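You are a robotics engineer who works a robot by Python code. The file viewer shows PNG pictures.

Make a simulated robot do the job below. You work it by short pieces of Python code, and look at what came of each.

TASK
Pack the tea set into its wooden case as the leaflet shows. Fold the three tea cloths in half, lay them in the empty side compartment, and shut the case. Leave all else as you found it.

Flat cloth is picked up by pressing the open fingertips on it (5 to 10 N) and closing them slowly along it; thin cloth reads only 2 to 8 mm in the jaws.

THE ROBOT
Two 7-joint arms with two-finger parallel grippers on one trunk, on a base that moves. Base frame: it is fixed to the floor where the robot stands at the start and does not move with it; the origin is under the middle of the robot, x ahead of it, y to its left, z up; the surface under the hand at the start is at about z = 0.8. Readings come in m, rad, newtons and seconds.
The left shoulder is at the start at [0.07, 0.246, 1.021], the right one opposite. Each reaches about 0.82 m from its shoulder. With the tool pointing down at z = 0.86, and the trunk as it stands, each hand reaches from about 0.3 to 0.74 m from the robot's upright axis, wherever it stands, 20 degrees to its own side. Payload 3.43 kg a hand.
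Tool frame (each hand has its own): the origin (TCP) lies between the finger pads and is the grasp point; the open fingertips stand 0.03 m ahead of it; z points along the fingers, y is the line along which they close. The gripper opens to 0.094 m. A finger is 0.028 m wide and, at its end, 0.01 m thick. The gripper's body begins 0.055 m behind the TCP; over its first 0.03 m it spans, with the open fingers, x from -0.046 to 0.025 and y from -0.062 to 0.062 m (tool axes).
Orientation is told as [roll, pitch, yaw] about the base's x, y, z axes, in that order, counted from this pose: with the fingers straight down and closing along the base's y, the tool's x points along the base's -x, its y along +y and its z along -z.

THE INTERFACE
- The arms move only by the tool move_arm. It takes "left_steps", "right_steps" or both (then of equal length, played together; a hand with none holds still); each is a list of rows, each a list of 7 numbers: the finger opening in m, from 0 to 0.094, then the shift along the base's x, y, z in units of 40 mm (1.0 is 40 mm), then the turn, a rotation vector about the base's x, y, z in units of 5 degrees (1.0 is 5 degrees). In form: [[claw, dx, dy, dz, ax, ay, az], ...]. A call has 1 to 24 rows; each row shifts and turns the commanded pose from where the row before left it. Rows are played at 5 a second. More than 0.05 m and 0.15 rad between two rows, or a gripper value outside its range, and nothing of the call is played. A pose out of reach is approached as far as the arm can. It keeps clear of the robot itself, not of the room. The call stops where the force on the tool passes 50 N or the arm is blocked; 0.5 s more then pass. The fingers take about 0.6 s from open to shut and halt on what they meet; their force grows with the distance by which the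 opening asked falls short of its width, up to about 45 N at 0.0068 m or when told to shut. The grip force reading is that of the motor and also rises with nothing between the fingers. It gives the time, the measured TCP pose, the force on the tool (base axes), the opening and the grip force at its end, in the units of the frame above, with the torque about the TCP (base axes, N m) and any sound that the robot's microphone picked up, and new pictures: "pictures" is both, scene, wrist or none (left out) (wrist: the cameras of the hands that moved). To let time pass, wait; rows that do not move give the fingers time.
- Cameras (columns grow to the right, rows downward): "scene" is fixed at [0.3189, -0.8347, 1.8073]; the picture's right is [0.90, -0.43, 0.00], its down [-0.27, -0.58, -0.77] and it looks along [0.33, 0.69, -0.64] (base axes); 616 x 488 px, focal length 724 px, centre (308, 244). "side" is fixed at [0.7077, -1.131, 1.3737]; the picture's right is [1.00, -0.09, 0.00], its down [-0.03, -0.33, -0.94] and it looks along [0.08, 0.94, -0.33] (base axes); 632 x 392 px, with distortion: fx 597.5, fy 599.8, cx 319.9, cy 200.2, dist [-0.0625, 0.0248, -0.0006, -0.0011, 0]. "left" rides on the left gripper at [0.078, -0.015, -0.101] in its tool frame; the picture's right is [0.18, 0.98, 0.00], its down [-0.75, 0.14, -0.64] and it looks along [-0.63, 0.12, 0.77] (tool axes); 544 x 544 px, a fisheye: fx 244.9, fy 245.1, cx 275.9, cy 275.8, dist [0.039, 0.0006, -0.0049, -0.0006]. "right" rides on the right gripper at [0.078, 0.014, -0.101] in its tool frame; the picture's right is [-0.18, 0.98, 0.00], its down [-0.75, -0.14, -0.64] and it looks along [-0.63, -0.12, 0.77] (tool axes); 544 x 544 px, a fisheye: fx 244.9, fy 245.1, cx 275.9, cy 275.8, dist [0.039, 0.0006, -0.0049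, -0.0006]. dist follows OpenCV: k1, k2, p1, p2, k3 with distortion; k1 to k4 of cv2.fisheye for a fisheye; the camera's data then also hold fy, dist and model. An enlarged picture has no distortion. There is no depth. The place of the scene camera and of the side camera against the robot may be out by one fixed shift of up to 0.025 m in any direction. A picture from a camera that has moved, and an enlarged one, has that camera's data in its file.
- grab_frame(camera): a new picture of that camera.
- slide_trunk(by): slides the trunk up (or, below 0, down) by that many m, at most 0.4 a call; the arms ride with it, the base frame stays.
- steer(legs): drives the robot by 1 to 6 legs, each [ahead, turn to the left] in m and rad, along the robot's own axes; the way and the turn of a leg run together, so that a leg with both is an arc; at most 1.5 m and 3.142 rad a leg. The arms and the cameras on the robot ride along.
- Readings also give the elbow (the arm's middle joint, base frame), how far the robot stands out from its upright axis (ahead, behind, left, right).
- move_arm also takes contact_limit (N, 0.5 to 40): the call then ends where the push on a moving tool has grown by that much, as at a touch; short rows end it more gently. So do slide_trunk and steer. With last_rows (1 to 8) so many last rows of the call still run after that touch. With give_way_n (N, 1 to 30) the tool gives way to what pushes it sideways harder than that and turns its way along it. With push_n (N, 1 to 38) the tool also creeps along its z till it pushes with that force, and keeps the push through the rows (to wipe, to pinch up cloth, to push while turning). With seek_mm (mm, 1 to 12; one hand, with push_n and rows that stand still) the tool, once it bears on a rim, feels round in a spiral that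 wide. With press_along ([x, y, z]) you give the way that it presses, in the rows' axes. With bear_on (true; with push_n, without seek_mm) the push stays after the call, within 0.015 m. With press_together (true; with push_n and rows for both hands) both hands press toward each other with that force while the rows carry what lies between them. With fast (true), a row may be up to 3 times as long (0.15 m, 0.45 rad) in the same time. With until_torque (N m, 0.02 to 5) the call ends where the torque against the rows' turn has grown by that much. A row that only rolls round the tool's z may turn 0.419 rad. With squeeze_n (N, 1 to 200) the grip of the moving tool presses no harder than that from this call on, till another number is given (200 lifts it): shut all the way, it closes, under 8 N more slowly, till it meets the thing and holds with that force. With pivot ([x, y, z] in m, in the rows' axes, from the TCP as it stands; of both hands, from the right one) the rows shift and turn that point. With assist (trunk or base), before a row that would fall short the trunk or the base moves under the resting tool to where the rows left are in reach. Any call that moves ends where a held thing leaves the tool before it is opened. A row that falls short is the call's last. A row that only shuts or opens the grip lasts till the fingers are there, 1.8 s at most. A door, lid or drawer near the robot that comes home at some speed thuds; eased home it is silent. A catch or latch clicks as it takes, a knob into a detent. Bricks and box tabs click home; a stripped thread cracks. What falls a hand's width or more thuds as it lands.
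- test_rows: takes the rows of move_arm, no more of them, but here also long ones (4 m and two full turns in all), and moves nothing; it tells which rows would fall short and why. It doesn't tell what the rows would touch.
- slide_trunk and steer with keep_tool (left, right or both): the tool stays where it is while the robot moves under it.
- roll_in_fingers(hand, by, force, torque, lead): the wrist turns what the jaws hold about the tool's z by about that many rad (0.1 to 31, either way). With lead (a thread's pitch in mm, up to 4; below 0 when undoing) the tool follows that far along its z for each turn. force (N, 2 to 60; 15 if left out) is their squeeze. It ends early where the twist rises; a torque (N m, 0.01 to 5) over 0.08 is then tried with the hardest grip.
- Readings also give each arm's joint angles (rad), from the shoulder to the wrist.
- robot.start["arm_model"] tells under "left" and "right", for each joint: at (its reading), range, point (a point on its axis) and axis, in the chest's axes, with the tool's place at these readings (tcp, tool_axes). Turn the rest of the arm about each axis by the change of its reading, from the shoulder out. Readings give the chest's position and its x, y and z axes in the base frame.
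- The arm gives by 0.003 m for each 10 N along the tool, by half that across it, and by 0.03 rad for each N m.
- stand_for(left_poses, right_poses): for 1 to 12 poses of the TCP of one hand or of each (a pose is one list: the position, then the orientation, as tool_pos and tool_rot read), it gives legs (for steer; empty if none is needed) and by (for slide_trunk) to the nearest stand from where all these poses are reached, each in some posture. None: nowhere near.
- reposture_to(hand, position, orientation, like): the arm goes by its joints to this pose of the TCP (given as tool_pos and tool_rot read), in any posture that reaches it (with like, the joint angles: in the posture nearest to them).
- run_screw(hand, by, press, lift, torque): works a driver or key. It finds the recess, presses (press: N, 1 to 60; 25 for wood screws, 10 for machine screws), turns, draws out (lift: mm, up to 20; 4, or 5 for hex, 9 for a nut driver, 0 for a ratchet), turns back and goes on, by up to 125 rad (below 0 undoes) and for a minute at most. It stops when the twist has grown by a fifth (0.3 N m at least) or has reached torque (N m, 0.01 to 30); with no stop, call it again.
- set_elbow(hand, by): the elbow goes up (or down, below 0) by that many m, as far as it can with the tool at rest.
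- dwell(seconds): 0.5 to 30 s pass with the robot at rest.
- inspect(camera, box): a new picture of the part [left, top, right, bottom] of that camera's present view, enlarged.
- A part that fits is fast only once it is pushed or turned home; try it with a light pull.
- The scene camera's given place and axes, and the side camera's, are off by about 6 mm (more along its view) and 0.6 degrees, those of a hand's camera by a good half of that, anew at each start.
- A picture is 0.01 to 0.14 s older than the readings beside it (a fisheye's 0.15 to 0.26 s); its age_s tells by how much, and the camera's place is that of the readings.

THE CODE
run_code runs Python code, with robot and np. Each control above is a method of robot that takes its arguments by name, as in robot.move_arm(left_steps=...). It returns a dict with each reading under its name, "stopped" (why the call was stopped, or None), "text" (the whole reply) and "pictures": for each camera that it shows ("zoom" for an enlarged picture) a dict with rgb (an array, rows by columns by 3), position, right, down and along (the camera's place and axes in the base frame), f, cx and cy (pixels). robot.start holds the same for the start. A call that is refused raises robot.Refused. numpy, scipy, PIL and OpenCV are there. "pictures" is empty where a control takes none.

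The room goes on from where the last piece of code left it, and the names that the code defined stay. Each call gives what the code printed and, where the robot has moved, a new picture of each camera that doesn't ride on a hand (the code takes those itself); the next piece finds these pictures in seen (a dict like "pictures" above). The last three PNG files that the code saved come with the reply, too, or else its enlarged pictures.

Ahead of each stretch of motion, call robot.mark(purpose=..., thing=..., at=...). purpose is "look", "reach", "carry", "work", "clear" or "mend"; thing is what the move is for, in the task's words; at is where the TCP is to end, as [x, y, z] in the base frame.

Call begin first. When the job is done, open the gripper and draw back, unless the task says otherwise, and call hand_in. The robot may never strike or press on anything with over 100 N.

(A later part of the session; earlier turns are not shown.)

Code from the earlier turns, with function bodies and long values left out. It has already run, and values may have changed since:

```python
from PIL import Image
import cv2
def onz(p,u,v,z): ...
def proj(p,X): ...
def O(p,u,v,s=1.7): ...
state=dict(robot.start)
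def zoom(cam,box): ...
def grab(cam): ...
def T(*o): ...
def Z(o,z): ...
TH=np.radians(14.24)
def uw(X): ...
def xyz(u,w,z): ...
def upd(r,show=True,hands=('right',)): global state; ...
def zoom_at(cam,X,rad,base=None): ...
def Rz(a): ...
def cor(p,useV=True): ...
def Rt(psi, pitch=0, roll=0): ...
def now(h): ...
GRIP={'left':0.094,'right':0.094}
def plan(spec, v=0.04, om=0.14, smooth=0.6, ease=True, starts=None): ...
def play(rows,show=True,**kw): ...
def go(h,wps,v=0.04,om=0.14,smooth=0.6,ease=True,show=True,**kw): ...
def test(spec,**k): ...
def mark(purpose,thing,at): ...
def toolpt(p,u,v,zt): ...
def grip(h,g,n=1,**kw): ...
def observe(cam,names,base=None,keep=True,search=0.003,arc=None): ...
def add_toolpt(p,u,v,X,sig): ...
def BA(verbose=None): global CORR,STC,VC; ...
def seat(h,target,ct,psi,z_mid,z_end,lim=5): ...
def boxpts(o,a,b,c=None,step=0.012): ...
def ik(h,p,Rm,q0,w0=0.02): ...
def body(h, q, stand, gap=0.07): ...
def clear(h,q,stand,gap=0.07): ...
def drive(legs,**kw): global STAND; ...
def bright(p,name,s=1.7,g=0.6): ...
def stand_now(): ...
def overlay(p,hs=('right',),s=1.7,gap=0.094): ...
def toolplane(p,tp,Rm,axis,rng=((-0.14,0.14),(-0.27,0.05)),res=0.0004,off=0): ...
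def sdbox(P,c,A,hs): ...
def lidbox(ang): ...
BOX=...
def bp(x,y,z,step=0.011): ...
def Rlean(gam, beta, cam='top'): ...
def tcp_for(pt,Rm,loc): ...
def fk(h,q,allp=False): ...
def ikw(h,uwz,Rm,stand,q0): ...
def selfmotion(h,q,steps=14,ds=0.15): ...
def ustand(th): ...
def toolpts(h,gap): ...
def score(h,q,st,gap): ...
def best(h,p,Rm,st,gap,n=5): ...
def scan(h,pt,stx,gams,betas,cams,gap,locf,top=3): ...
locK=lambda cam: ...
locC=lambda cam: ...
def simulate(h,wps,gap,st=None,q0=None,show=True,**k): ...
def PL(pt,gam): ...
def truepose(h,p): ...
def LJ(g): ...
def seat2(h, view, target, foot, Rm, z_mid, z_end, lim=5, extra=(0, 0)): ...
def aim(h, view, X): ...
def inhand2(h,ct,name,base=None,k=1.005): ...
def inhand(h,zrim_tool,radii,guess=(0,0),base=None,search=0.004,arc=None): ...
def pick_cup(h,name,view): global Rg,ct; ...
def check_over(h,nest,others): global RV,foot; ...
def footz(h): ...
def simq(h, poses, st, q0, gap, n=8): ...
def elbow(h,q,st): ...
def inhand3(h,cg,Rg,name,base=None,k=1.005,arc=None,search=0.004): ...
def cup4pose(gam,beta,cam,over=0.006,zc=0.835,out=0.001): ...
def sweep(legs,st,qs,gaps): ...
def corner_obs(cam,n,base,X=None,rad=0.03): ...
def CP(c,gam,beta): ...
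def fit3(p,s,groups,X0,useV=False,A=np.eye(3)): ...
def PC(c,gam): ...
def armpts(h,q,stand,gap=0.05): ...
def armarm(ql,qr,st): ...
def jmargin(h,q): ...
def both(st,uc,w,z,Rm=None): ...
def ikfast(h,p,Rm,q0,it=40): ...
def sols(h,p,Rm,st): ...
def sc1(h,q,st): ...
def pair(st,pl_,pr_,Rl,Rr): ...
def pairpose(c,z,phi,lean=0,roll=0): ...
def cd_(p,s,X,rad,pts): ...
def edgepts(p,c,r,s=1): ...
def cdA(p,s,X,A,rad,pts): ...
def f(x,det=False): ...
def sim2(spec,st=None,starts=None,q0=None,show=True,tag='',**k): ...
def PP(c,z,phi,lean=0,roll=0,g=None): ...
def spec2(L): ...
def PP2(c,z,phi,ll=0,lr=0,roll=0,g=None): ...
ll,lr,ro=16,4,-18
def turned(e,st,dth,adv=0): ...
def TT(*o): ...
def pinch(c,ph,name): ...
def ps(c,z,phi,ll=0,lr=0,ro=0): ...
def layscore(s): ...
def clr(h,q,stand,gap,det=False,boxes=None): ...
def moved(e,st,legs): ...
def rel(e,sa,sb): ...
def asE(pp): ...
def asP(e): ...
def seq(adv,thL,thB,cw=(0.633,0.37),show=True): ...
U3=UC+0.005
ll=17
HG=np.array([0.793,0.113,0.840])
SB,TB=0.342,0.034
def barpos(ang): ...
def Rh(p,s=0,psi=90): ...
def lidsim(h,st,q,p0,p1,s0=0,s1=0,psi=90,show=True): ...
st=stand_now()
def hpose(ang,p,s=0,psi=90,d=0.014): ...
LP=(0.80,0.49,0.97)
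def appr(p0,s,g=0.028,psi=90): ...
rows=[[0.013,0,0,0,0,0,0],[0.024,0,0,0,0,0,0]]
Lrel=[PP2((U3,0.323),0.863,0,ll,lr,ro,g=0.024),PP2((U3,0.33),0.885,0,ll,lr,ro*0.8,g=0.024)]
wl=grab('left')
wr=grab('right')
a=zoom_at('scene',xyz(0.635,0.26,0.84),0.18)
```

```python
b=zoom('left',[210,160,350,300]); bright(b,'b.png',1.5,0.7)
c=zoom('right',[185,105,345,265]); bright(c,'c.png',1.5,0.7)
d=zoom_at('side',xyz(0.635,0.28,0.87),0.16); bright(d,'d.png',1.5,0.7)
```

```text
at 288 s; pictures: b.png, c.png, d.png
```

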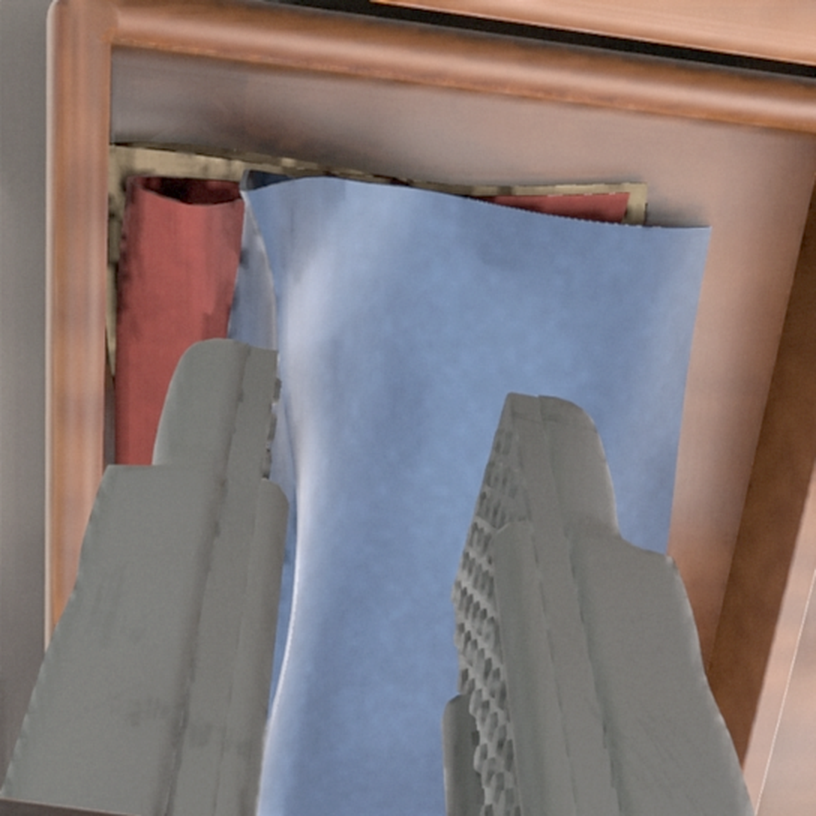

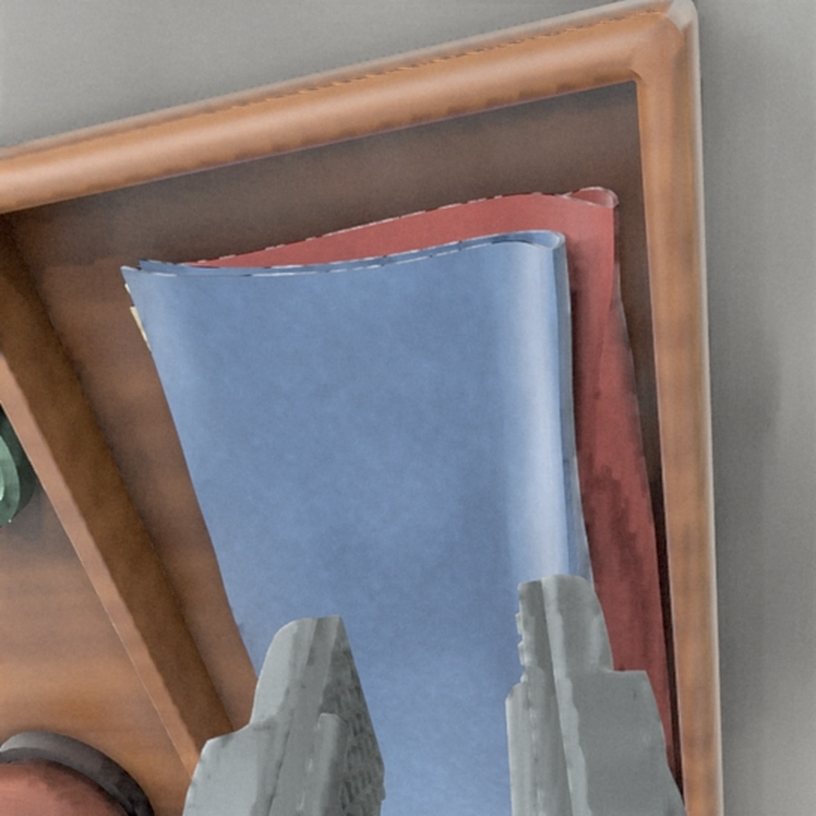

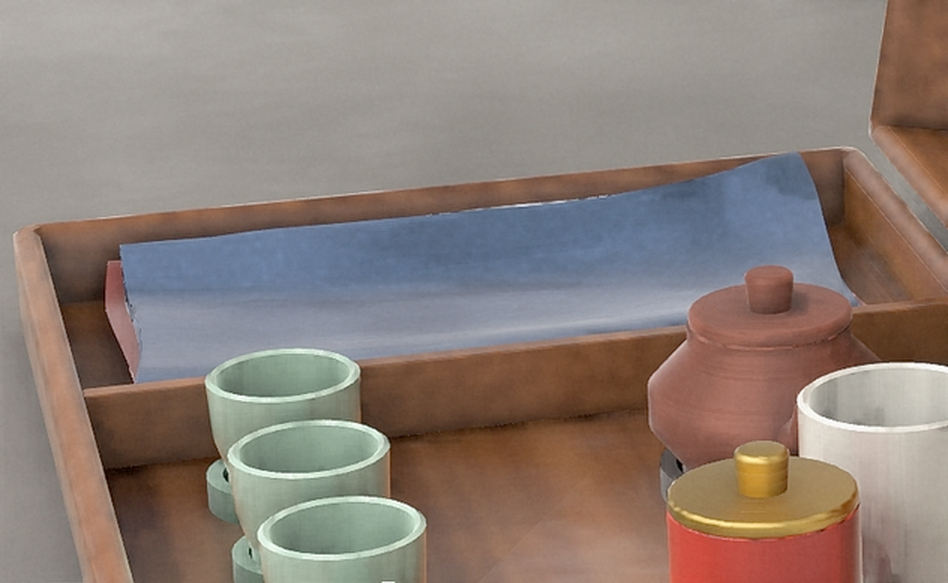

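```python
for nm,o in {'far crest':[O(b,243,188,1.5),O(a,549,51,1.3),O(d,798,153,1.5)],'near crest':[O(c,556,246,1.5),O(a,101,259,1.3),O(d,121,245,1.5)],'near free':[O(c,121,267,1.5),O(a,214,423,1.3)],'far free':[O(b,710,227,1.5),O(a,686,217,1.3)],'red near fold':[O(c,614,206,1.5),O(a,85,266,1.3),O(d,108,262,1.5)]}.items():
    x=T(*o); print(nm,uw(x if not isinstance(x,tuple) else x[0]))
print('yellow far fold',uw(Z(O(b,110,147,1.5),0.816)),'red far fold',uw(Z(O(b,127,180,1.5),0.828)))
print('floor corner near-left',uw(Z(O(c,636,82,1.5),0.8097)),'far-left',uw(Z(O(b,112,48,1.5),0.8097)))
e=zoom_at('scene',xyz(0.62,0.02,0.86),0.17); bright(e,'e.png',1.5,0.8)
f=zoom('scene',[335,160,595,480]); bright(f,'f.png',1.8,1.0)
```

```text
far crest [0.759  0.3256 0.8468]
near crest [0.5151 0.3291 0.8352]
near free [0.5078 0.2132 0.8165]
far free [0.7587 0.209  0.8133]
red near fold [0.5111 0.3407 0.8258]
yellow far fold [0.763  0.3462 0.816 ] red far fold [0.7578 0.3441 0.828 ]
floor corner near-left [0.4922 0.345  0.8097] far-left [0.7808 0.3456 0.8097]
at 288 s; pictures: e.png, f.png
```

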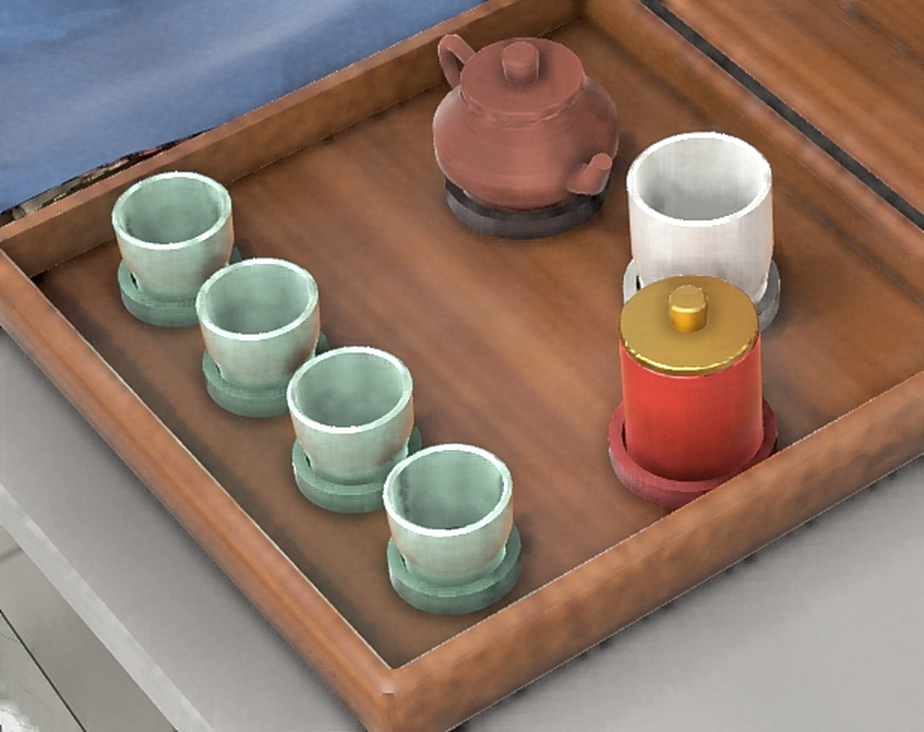

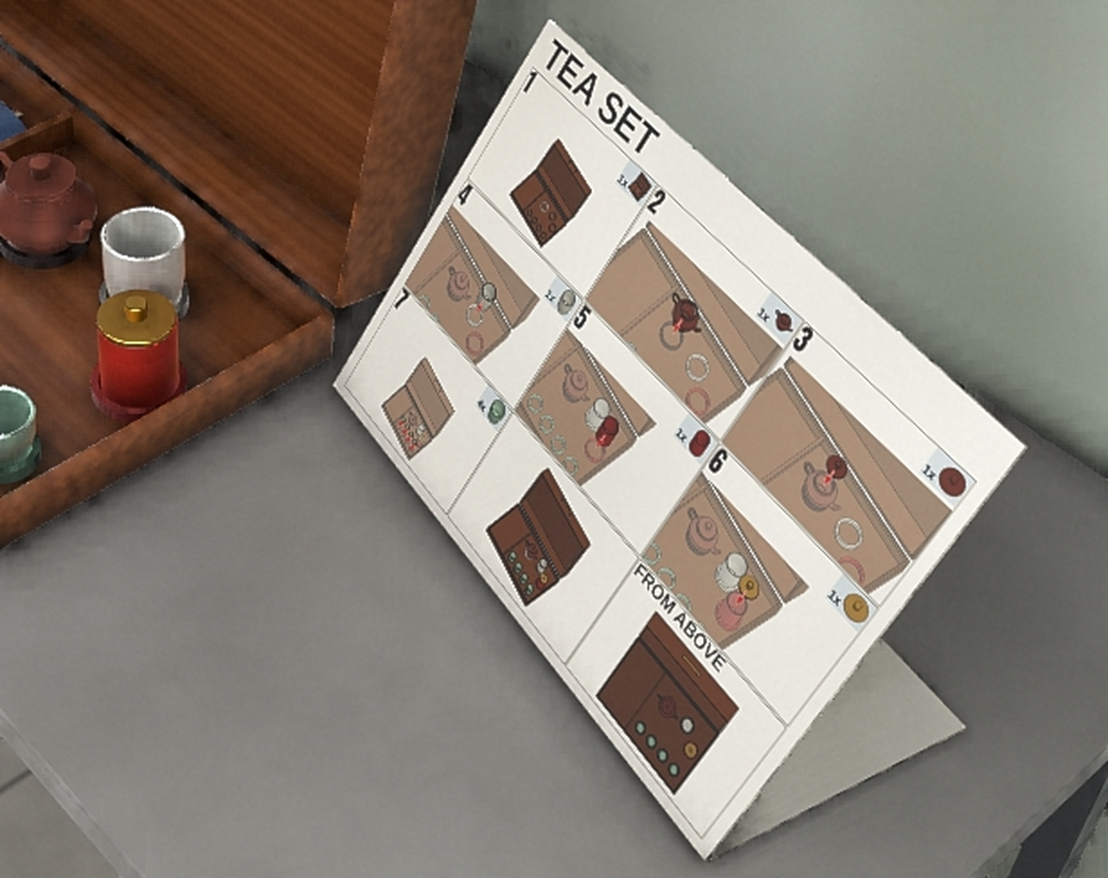

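```python
st=stand_now(); print(st, uw(now('left')[0]), uw(now('right')[0]), GRIP)
p0,p1=48,32
P0,R0=hpose(100,p0,0); pre=P0-Rz(-TH)@R0@[0,0,0.055]
LP=(0.80,0.475,0.97)
sp={'left':[((0.745,0.40,0.98),Rt(180,12,-8),0.03),((0.78,0.455,0.975),Rt(180,4,0),0.04),(LP,Rt(180,0),0.05)],
    'right':[((0.57,0.26,1.06),Rh(8,0,25),0.028),((0.70,0.15,1.18),Rh(p0*0.7,0,70),0.028),(pre,R0,0.028)]}
q,e,w_=sim2(sp,tag='approach',v=0.036); test(sp,v=0.036)
qq,_,_=lidsim('right',st,q['right'],p0,p1)
for ang in (100,60,30,0):
    B=dict(BOX); B['lid']=lidbox(ang); B.pop('handle'); print(ang,clr('left',q['left'],st,0.05,3,B),round(armarm(q['left'],qq[int((100-ang)/5)],st),3))
print([ (i*5,np.round(x[[1,2,3,5]],2).tolist()) for i,x in enumerate(qq)][::2])
```

```text
(np.float64(0.33912333818848495), np.float64(0.539767776044375), np.float64(-48.192329801938214), np.float64(1.2482)) [0.7258 0.3378 0.9841] [0.5394 0.3376 0.9857] {'left': 0.024, 'right': 0.024}
approach 16 rows; err {'l': 0.0, 'r': 0.0} jm {'l': 0.98, 'r': 0.17} dq {'l': 0.06, 'r': 0.24} 
    q [1.26 1.48 1.58 2.33 0.85 1.65 1.22] [ 1.24  0.01  2.4   1.24 -1.82 -1.57 -1.08] 
    {'r:fin-handle': (0.031, 15), 'l:body-lid': (0.037, 1), 'r:fin-lid': (0.037, 15), 'r:body-chest': (0.045, 0), 'l:fin-lid': (0.049, 4), 'armarm': (0.051, 0)}
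16 rows: every row is in reach
  err 0.0000 jm 0.02 q0 [ 1.26 -0.1   2.37  1.01 -1.91 -1.4  -1.22] q1 [ 0.09  1.27  2.42  2.26 -2.02 -0.9  -1.26] 
    {'fin-lid': (0.013, 95), 'fin-wN': (0.033, 0), 'body-lid': (0.054, 0), 'fin-case': (0.057, 0), 'fin-div': (0.059, 0)}
100 {'body-lid': 0.061, 'fin-lid': 0.078, 'arm-lid': 0.078} 0.265
60 {'body-lid': 0.061, 'fin-lid': 0.078, 'arm-lid': 0.092} 0.32
30 {'fin-lid': 0.083, 'body-lid': 0.098, 'fin-wL': 0.131} 0.389
0 {'fin-lid': 0.087, 'body-lid': 0.127, 'fin-wL': 0.131} 0.393
[(0, [-0.1, 2.37, 1.01, -1.4]), (10, [0.06, 2.39, 1.34, -1.6]), (20, [0.21, 2.42, 1.6, -1.75]), (30, [0.36, 2.45, 1.83, -1.85]), (40, [0.52, 2.5, 2.03, -1.87]), (50, [0.71, 2.55, 2.19, -1.8]), (60, [0.96, 2.55, 2.32, -1.59]), (70, [1.17, 2.55, 2.39, -1.34]), (80, [1.31, 2.54, 2.41, -1.12]), (90, [1.34, 2.49, 2.36, -0.97]), (100, [1.27, 2.42, 2.26, -0.9])]
at 288 s; pictures: scene, side
```

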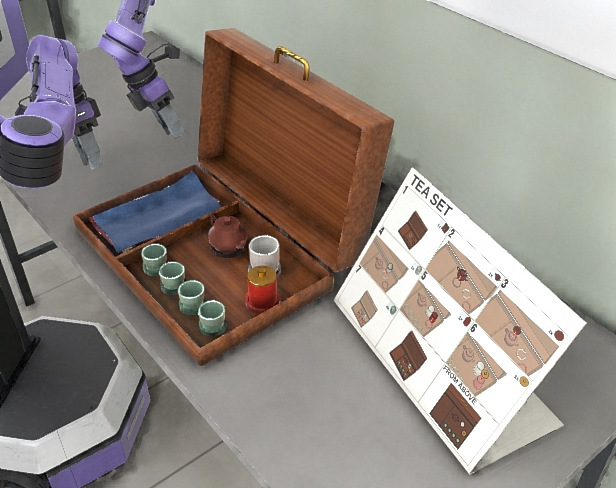

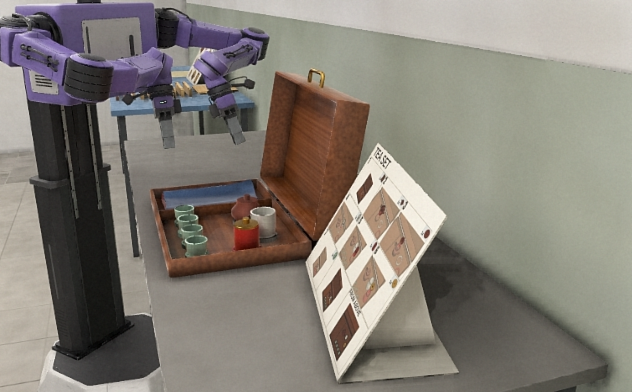

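```python
mark('reach','case lid handle',P0)
r=play(plan(sp,v=0.036))
wr=grab('right'); bright(wr,'r.png',1.6,0.8)
a=zoom_at('scene',xyz(0.87,0.113,1.2),0.085); bright(a,'a.png',1.4,0.8)
d=zoom_at('side',xyz(0.87,0.113,1.2),0.085); bright(d,'d.png',1.4,0.8)
```

```text
t=291.4 stopped=None
 left uw=[0.8021 0.4745 0.9709] rot=[  -0.1    0.2 -165.7] F=[-0.2, -1.0, -0.1] T=[0.15, -0.01, -0.01] gap=0.0502 gf=0.0
   q=[1.265, 1.477, 1.576, 2.328, 0.843, 1.649, 1.223] elbow=[0.8204 0.8018 1.232 ]
 right uw=[0.8357 0.1133 1.2171] rot=[-47.8  -0.2 104.2] F=[-1.8, 0.1, -0.2] T=[0.02, -0.17, -0.22] gap=0.0273 gf=0.0
   q=[1.377, 0.12, 2.161, 1.237, -1.667, -1.41, -1.047] elbow=[0.3872 0.1029 1.21  ]
 base [0.2008, 0.6078, -0.595] chest [0.3411 0.5408 1.2492]
 left joints allow a turn about the tool's z of: [4.189, -1.745] | right joints allow a turn about the tool's z of: [4.014, -1.92]
at 291 s; pictures: scene, side, r.png, a.png, d.png
```

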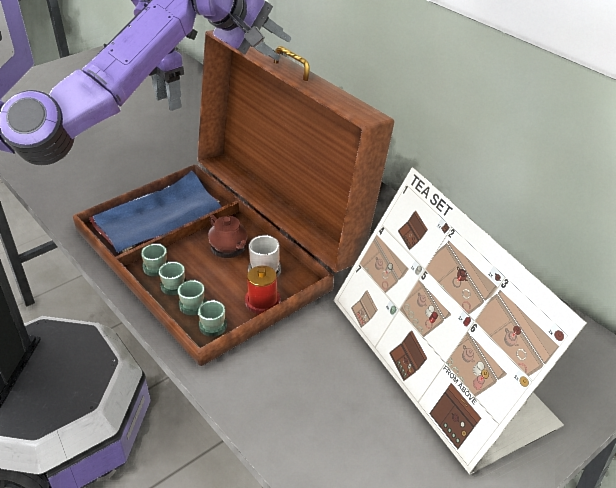

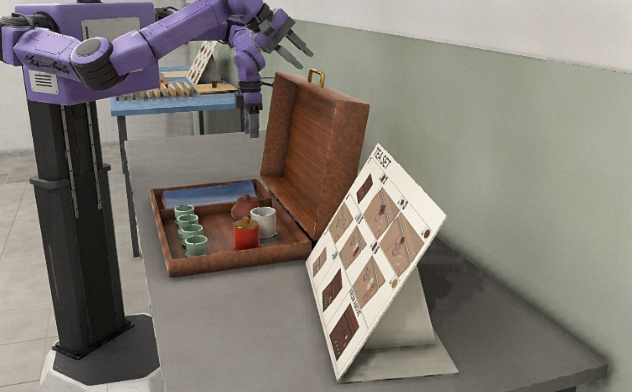

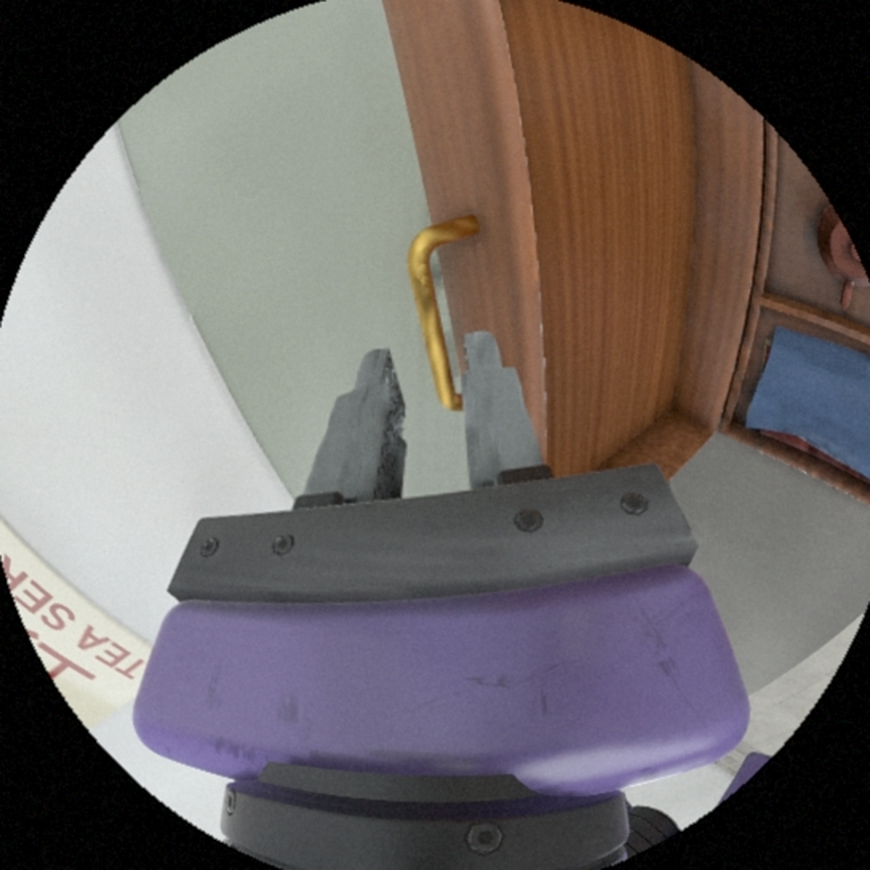

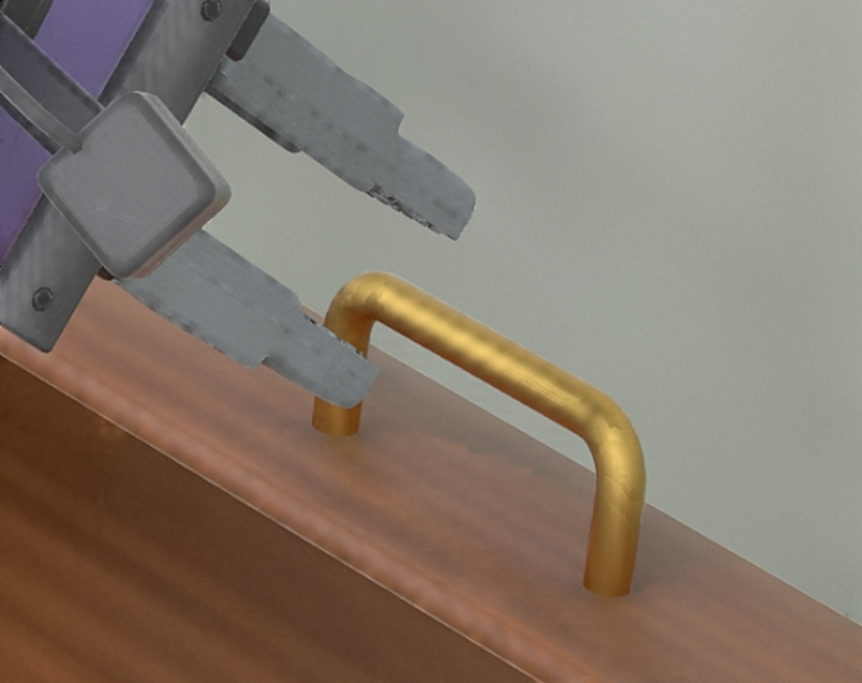

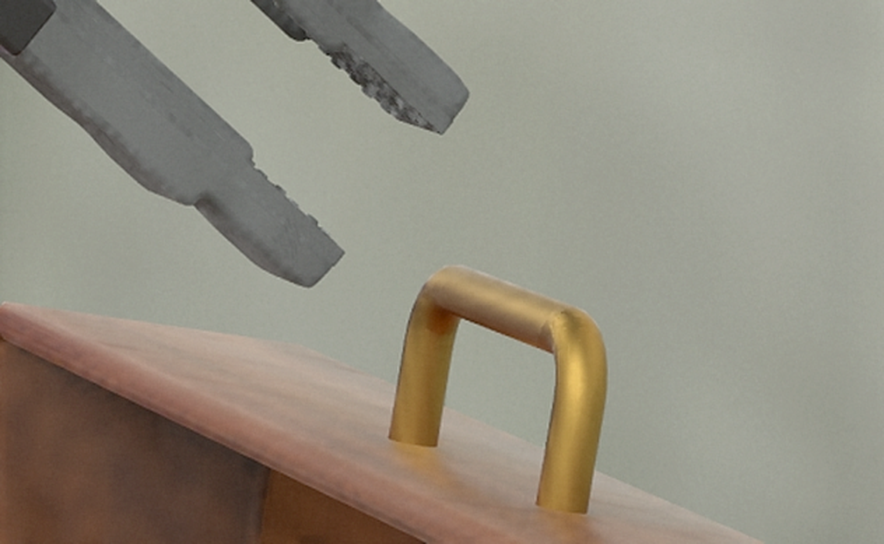

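```python
from scipy.optimize import least_squares
obs=[O(wr,421,275,1.6),O(wr,433,332,1.6),O(wr,443,380,1.6),O(a,430,325,1.4),O(a,565,393,1.4),O(d,475,295,1.4),O(d,540,323,1.4)]
def res(x):
    out=[]
    for o in obs:
        c_=cor(o[0]); P_=np.array(c_['position']); X=onz(c_,o[1],o[2],1.17); dv=uw(X)-uw(P_); p_=uw(P_)
        n=np.array([dv[2],-dv[0]]); n/=np.linalg.norm(n); out.append(n@(x-p_[[0,2]]))
    return np.array(out)
s_=least_squares(res,[0.886,1.171]); print('bar u,z',s_.x,res(s_.x).round(4))
for nm,o in {'near post':[O(wr,472,224,1.6),O(a,608,587,1.4),O(d,563,509,1.4)],'far post':[O(a,335,426,1.4),O(d,413,441,1.4)]}.items():
    x=T(*o); print(nm,uw(x if not isinstance(x,tuple) else x[0]))
print(barpos(100),uw(now('right')[0]))
```

```text
bar u,z [0.8884 1.1684] [ 0.0004  0.0007  0.001  -0.0016 -0.0002  0.0002 -0.0004]
near post [0.8804 0.0692 1.1383]
far post [0.8786 0.1569 1.139 ]
[0.8859 0.113  1.1709] [0.8343 0.1135 1.2171]
at 291 s; pictures: none, as the robot has not moved
```

```python
SB,TB=0.340,0.0369; print(barpos(100),barpos(0))
p0,p1=48,36
def arc(a0,a1,step=5,d=0.013):
    n=max(1,int(np.ceil(abs(a0-a1)/step)))
    return [hpose(a_,p0+(1-a_/100)*(p1-p0),0,d=d) for a_ in np.linspace(a0,a1,n+1)[1:]]
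P0,R0=hpose(100,p0,0,d=0.013)
test({'right':[(P0,R0)]+arc(100,0)},v=0.035,smooth=0.1)
qq,_,_=lidsim('right',stand_now(),np.array(state['right_joint angles']),p0,p1)
B=dict(BOX); B.pop('handle'); q_,_=ikw('right',P0,R0,stand_now(),np.array(state['right_joint angles'])); print(clr('right',q_,stand_now(),0.028,3,B))
```

```text
[0.8884 0.113  1.1684] [0.453  0.113  0.8769]
20 rows: every row is in reach
  err 0.0000 jm 0.24 q0 [ 1.37 -0.02  2.14  0.99 -1.75 -1.26 -1.19] q1 [ 0.32  1.35  2.14  2.26 -2.11 -0.7  -1.23] 
    {'fin-lid': (0.011, 95), 'fin-wN': (0.034, 0), 'body-lid': (0.055, 100), 'fin-case': (0.058, 0), 'fin-div': (0.06, 0)}
{'fin-lid': 0.004, 'body-lid': 0.054, 'arm-lid': 0.086}
at 291 s; pictures: scene, side
```

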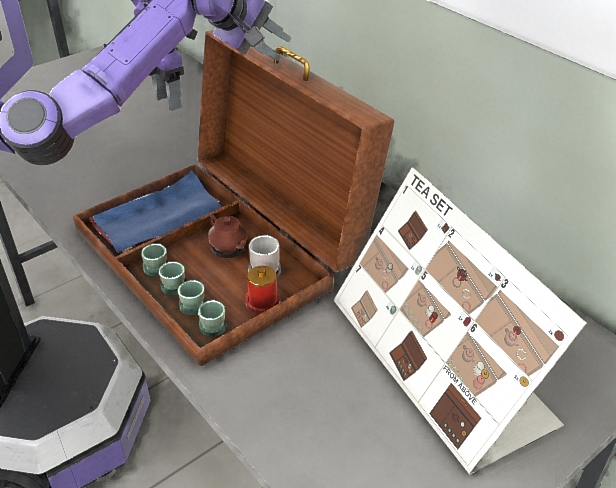

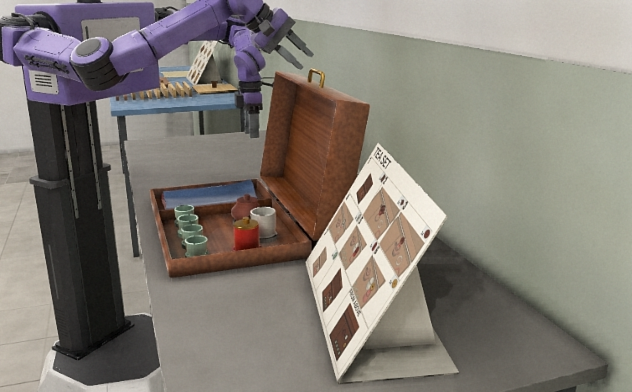

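```python
mark('reach','case lid handle',P0)
r=go('right',[(P0,R0,0.023)],v=0.016)
if r['stopped'] is None:
    r=grip('right',0.0,n=1,squeeze_n=15)
wr=grab('right'); bright(wr,'r.png',1.3,0.8)
d=zoom_at('side',xyz(0.87,0.113,1.2),0.085); bright(d,'d.png',1.4,0.8)
```

```text
t=293.0 stopped=None
 right uw=[0.8803 0.1127 1.1769] rot=[-48.2   0.1 104.2] F=[-1.4, 0.2, 0.8] T=[-0.02, -0.03, -0.19] gap=0.0242 gf=0.0
   q=[1.365, -0.024, 2.14, 0.99, -1.754, -1.257, -1.199] elbow=[0.4174 0.1324 1.206 ]
 base [0.2008, 0.6078, -0.595] chest [0.3411 0.5407 1.25  ]
 right joints allow a turn about the tool's z of: [4.189, -1.745]
t=294.9 stopped=None
 right uw=[0.8805 0.1126 1.1766] rot=[-48.1  -0.3 103.8] F=[-2.9, 1.1, -0.8] T=[0.1, 0.01, -0.38] gap=0.0096 gf=25.8
   q=[1.367, -0.024, 2.138, 0.988, -1.751, -1.257, -1.19] elbow=[0.4174 0.1324 1.207 ]
 base [0.2008, 0.6078, -0.595] chest [0.3415 0.5407 1.2499]
 left_mean force: [0.15, -0.46, -0.44] | right_mean force: [-1.98, 0.09, 0.6] | right joints allow a turn about the tool's z of: [4.189, -1.745]
at 295 s; pictures: scene, side, r.png, d.png
```

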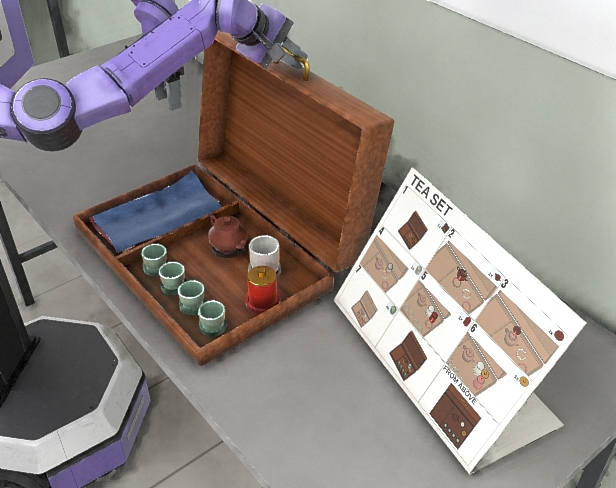

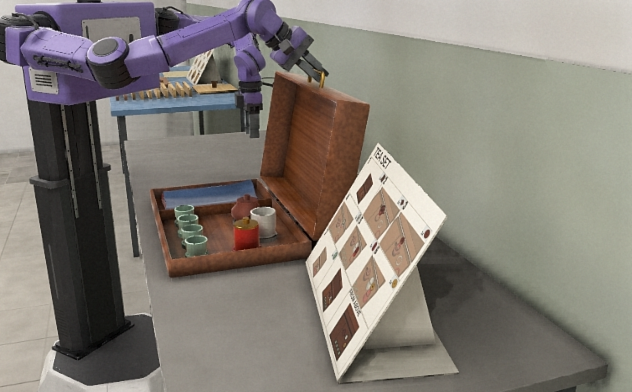

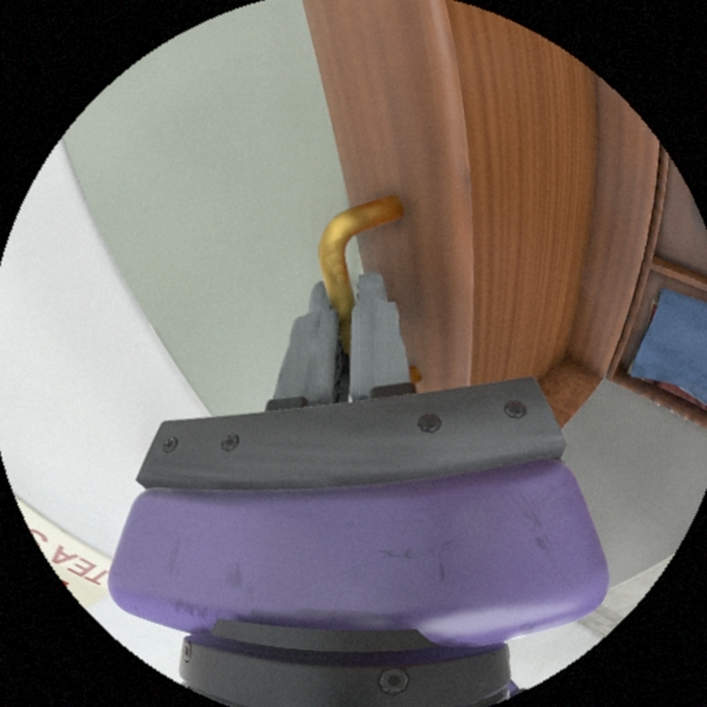

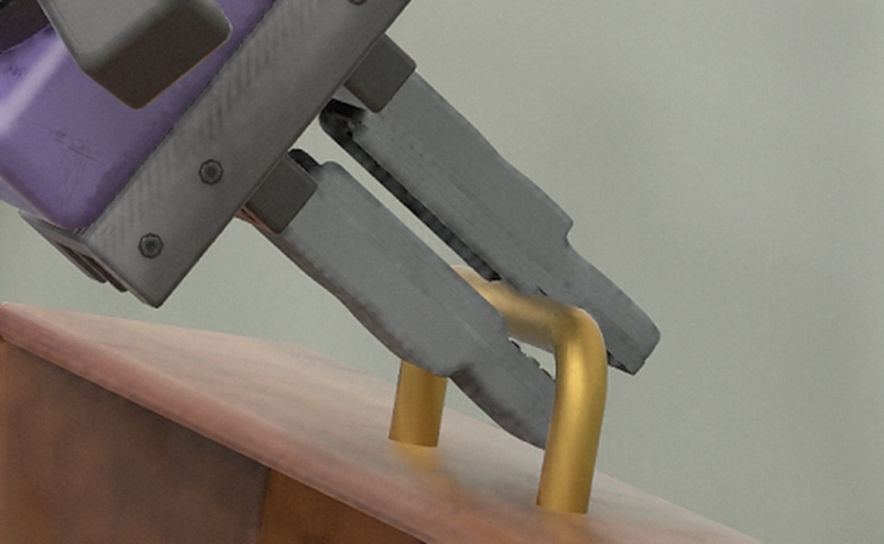

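```python
def rad(ang):
    F=np.array(state['right_wrist_force']); F=Rz(-TH)@F; b=barpos(ang)-HG; b/=np.linalg.norm(b); t=np.array([-b[2],0,b[0]])
    print('F uwz',F.round(1),'radial %.1f tangential(closing) %.1f'%(F@b,F@t))
mark('work','case lid',hpose(0,p1,0,d=0.013)[0])
r=go('right',arc(100,65),v=0.017,smooth=0.1,squeeze_n=15); rad(65)
wr=grab('right'); bright(wr,'r.png',1.3,0.8)
d=zoom_at('side',xyz(*(barpos(65)+[0,0,0.03])),0.085); bright(d,'d.png',1.4,0.8)
```

```text
t=298.1 stopped=None
 right uw=[0.6767 0.1121 1.1744] rot=[-43.9  -0.2 104.3] F=[2.0, 0.5, -6.9] T=[0.12, 0.04, -0.32] gap=0.0096 gf=25.9
   q=[1.218, 0.658, 2.147, 1.93, -1.517, -1.492, -0.836] elbow=[0.2425 0.0447 1.18  ]
 base [0.2008, 0.6078, -0.595] chest [0.3426 0.54   1.249 ]
 right joints allow a turn about the tool's z of: [3.84, -2.094]
F uwz [ 2.1 -0.  -6.9] radial -7.2 tangential(closing) 0.3
at 298 s; pictures: scene, side, r.png, d.png
```

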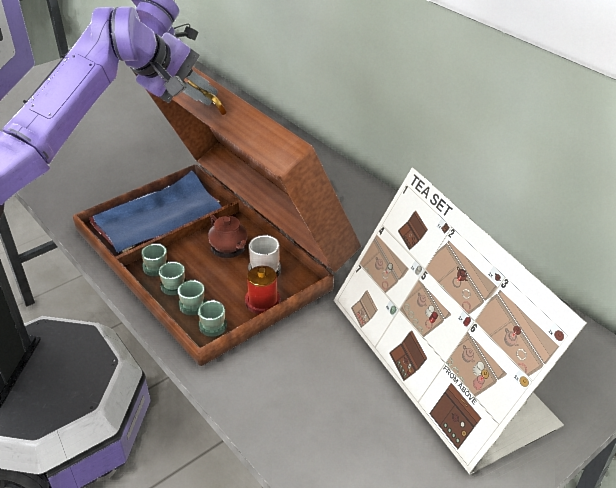

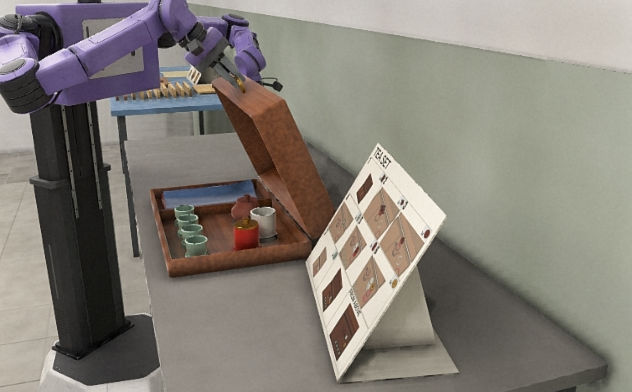

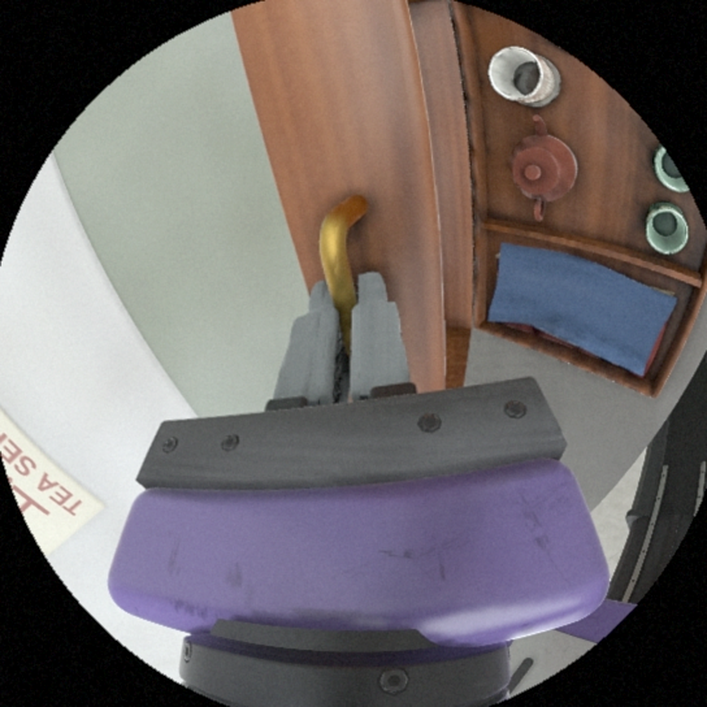

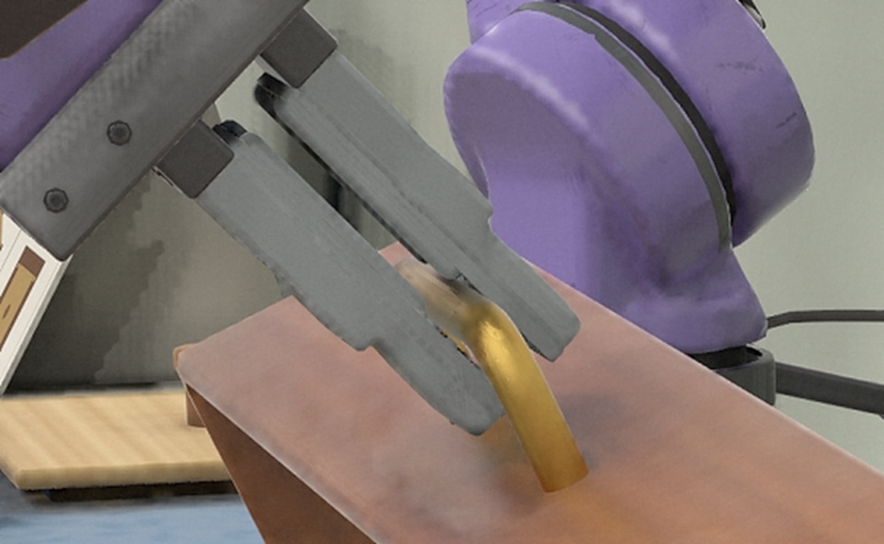

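```python
a=zoom_at('scene',xyz(*(barpos(65)+[0,0,0.03])),0.085); bright(a,'a.png',1.4,0.8)
tp,Rm=now('right')
for im,nm in((d,'d'),(a,'a')):
    I=(255*(im['rgb']/255.)**0.8).astype(np.uint8).copy(); I=cv2.resize(I,None,fx=1.6,fy=1.6,interpolation=cv2.INTER_CUBIC)
    for dd,col in((0.013,(255,0,0)),):
        pts=[tp+Rm@[x,0,dd] for x in np.linspace(-0.044,0.044,12)]
        for u_,v_ in proj(cor(im),np.array(pts)): cv2.circle(I,(int((u_+.5)*1.6),int((v_+.5)*1.6)),3,col,-1)
    pts=[tp+Rm@[x,y,0.03] for x in(-0.014,0.014) for y in(-0.005,0.005)]
    for u_,v_ in proj(cor(im),np.array(pts)): cv2.circle(I,(int((u_+.5)*1.6),int((v_+.5)*1.6)),3,(0,255,0),-1)
    Image.fromarray(I).save(nm+'.png')
print(uw(tp+Rm@[0,0,0.013]),barpos(65))
```

```text
[0.6842 0.112  1.165 ] [0.6828 0.113  1.1637]
at 298 s; pictures: d.png, a.png
```

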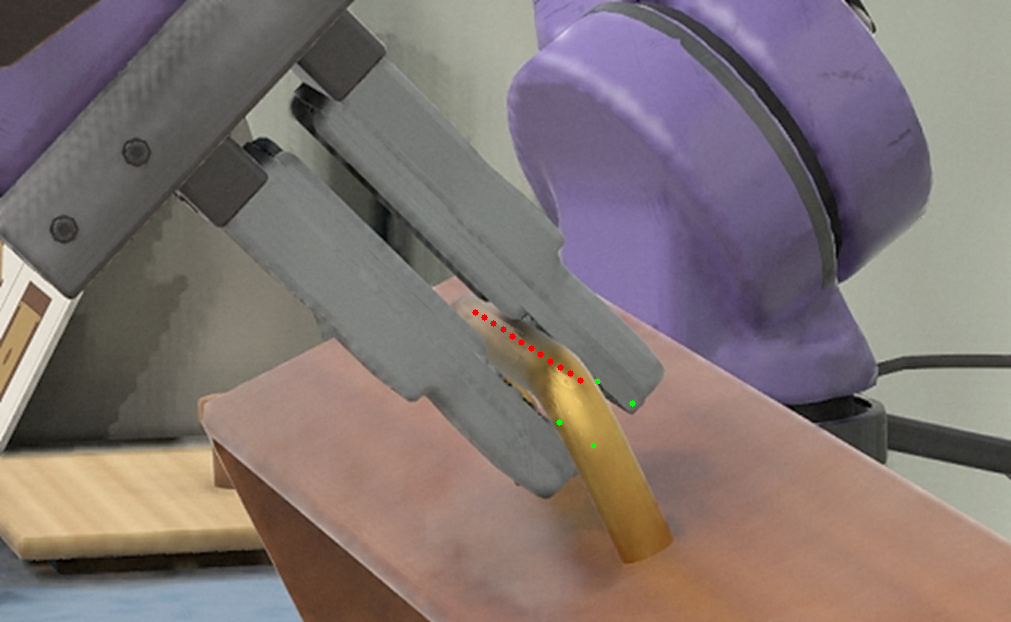

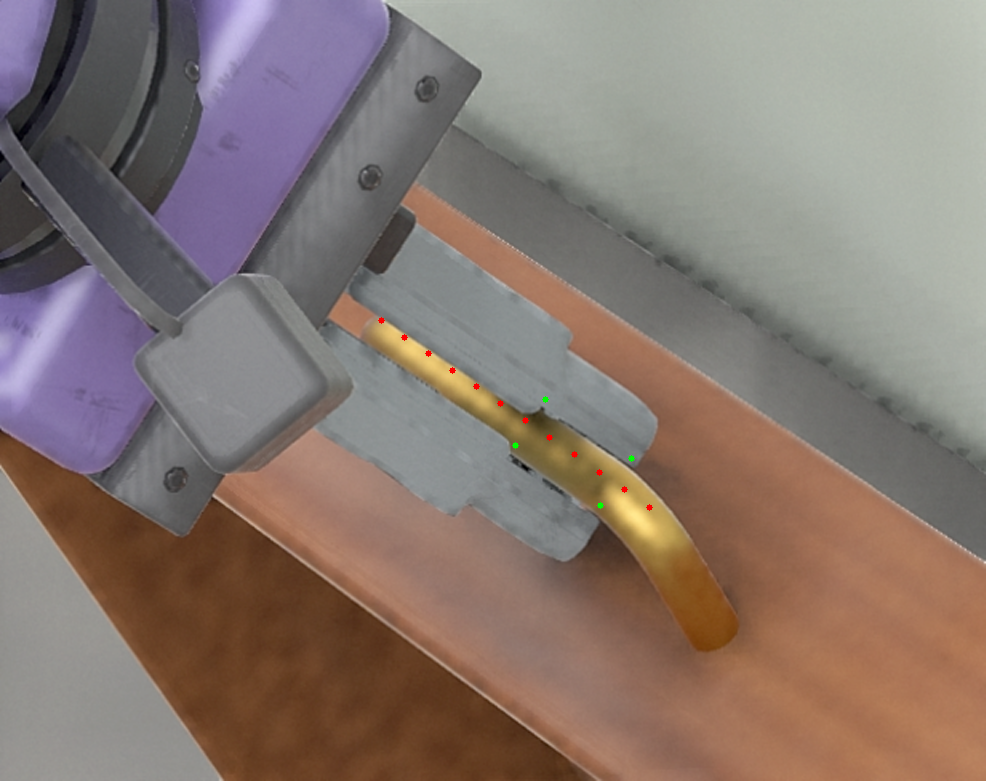

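```python
r=go('right',arc(65,18,d=0.0115),v=0.017,smooth=0.1); rad(18)
wr=grab('right'); bright(wr,'r.png',1.3,0.8)
d=zoom_at('side',xyz(*(barpos(18)+[0,0,0.03])),0.085); bright(d,'d.png',1.4,0.8)
a=zoom_at('side',xyz(0.64,-0.05,0.93),0.22); bright(a,'a.png',1.5,0.7)
```

```text
t=302.1 stopped=None
 right uw=[0.4729 0.1124 0.9908] rot=[-38.4   0.7 104.3] F=[1.0, -3.6, -2.2] T=[-0.03, -0.2, -0.19] gap=0.0096 gf=26.6
   q=[0.796, 1.445, 1.953, 2.417, -1.852, -0.846, -1.134] elbow=[0.0275 0.0962 1.212 ]
 base [0.2008, 0.6078, -0.595] chest [0.3413 0.5395 1.2484]
 right joints allow a turn about the tool's z of: [4.014, -1.745]
F uwz [ 0.1 -3.7 -2.2] radial -1.0 tangential(closing) 2.0
at 302 s; pictures: scene, side, r.png, d.png, a.png
```

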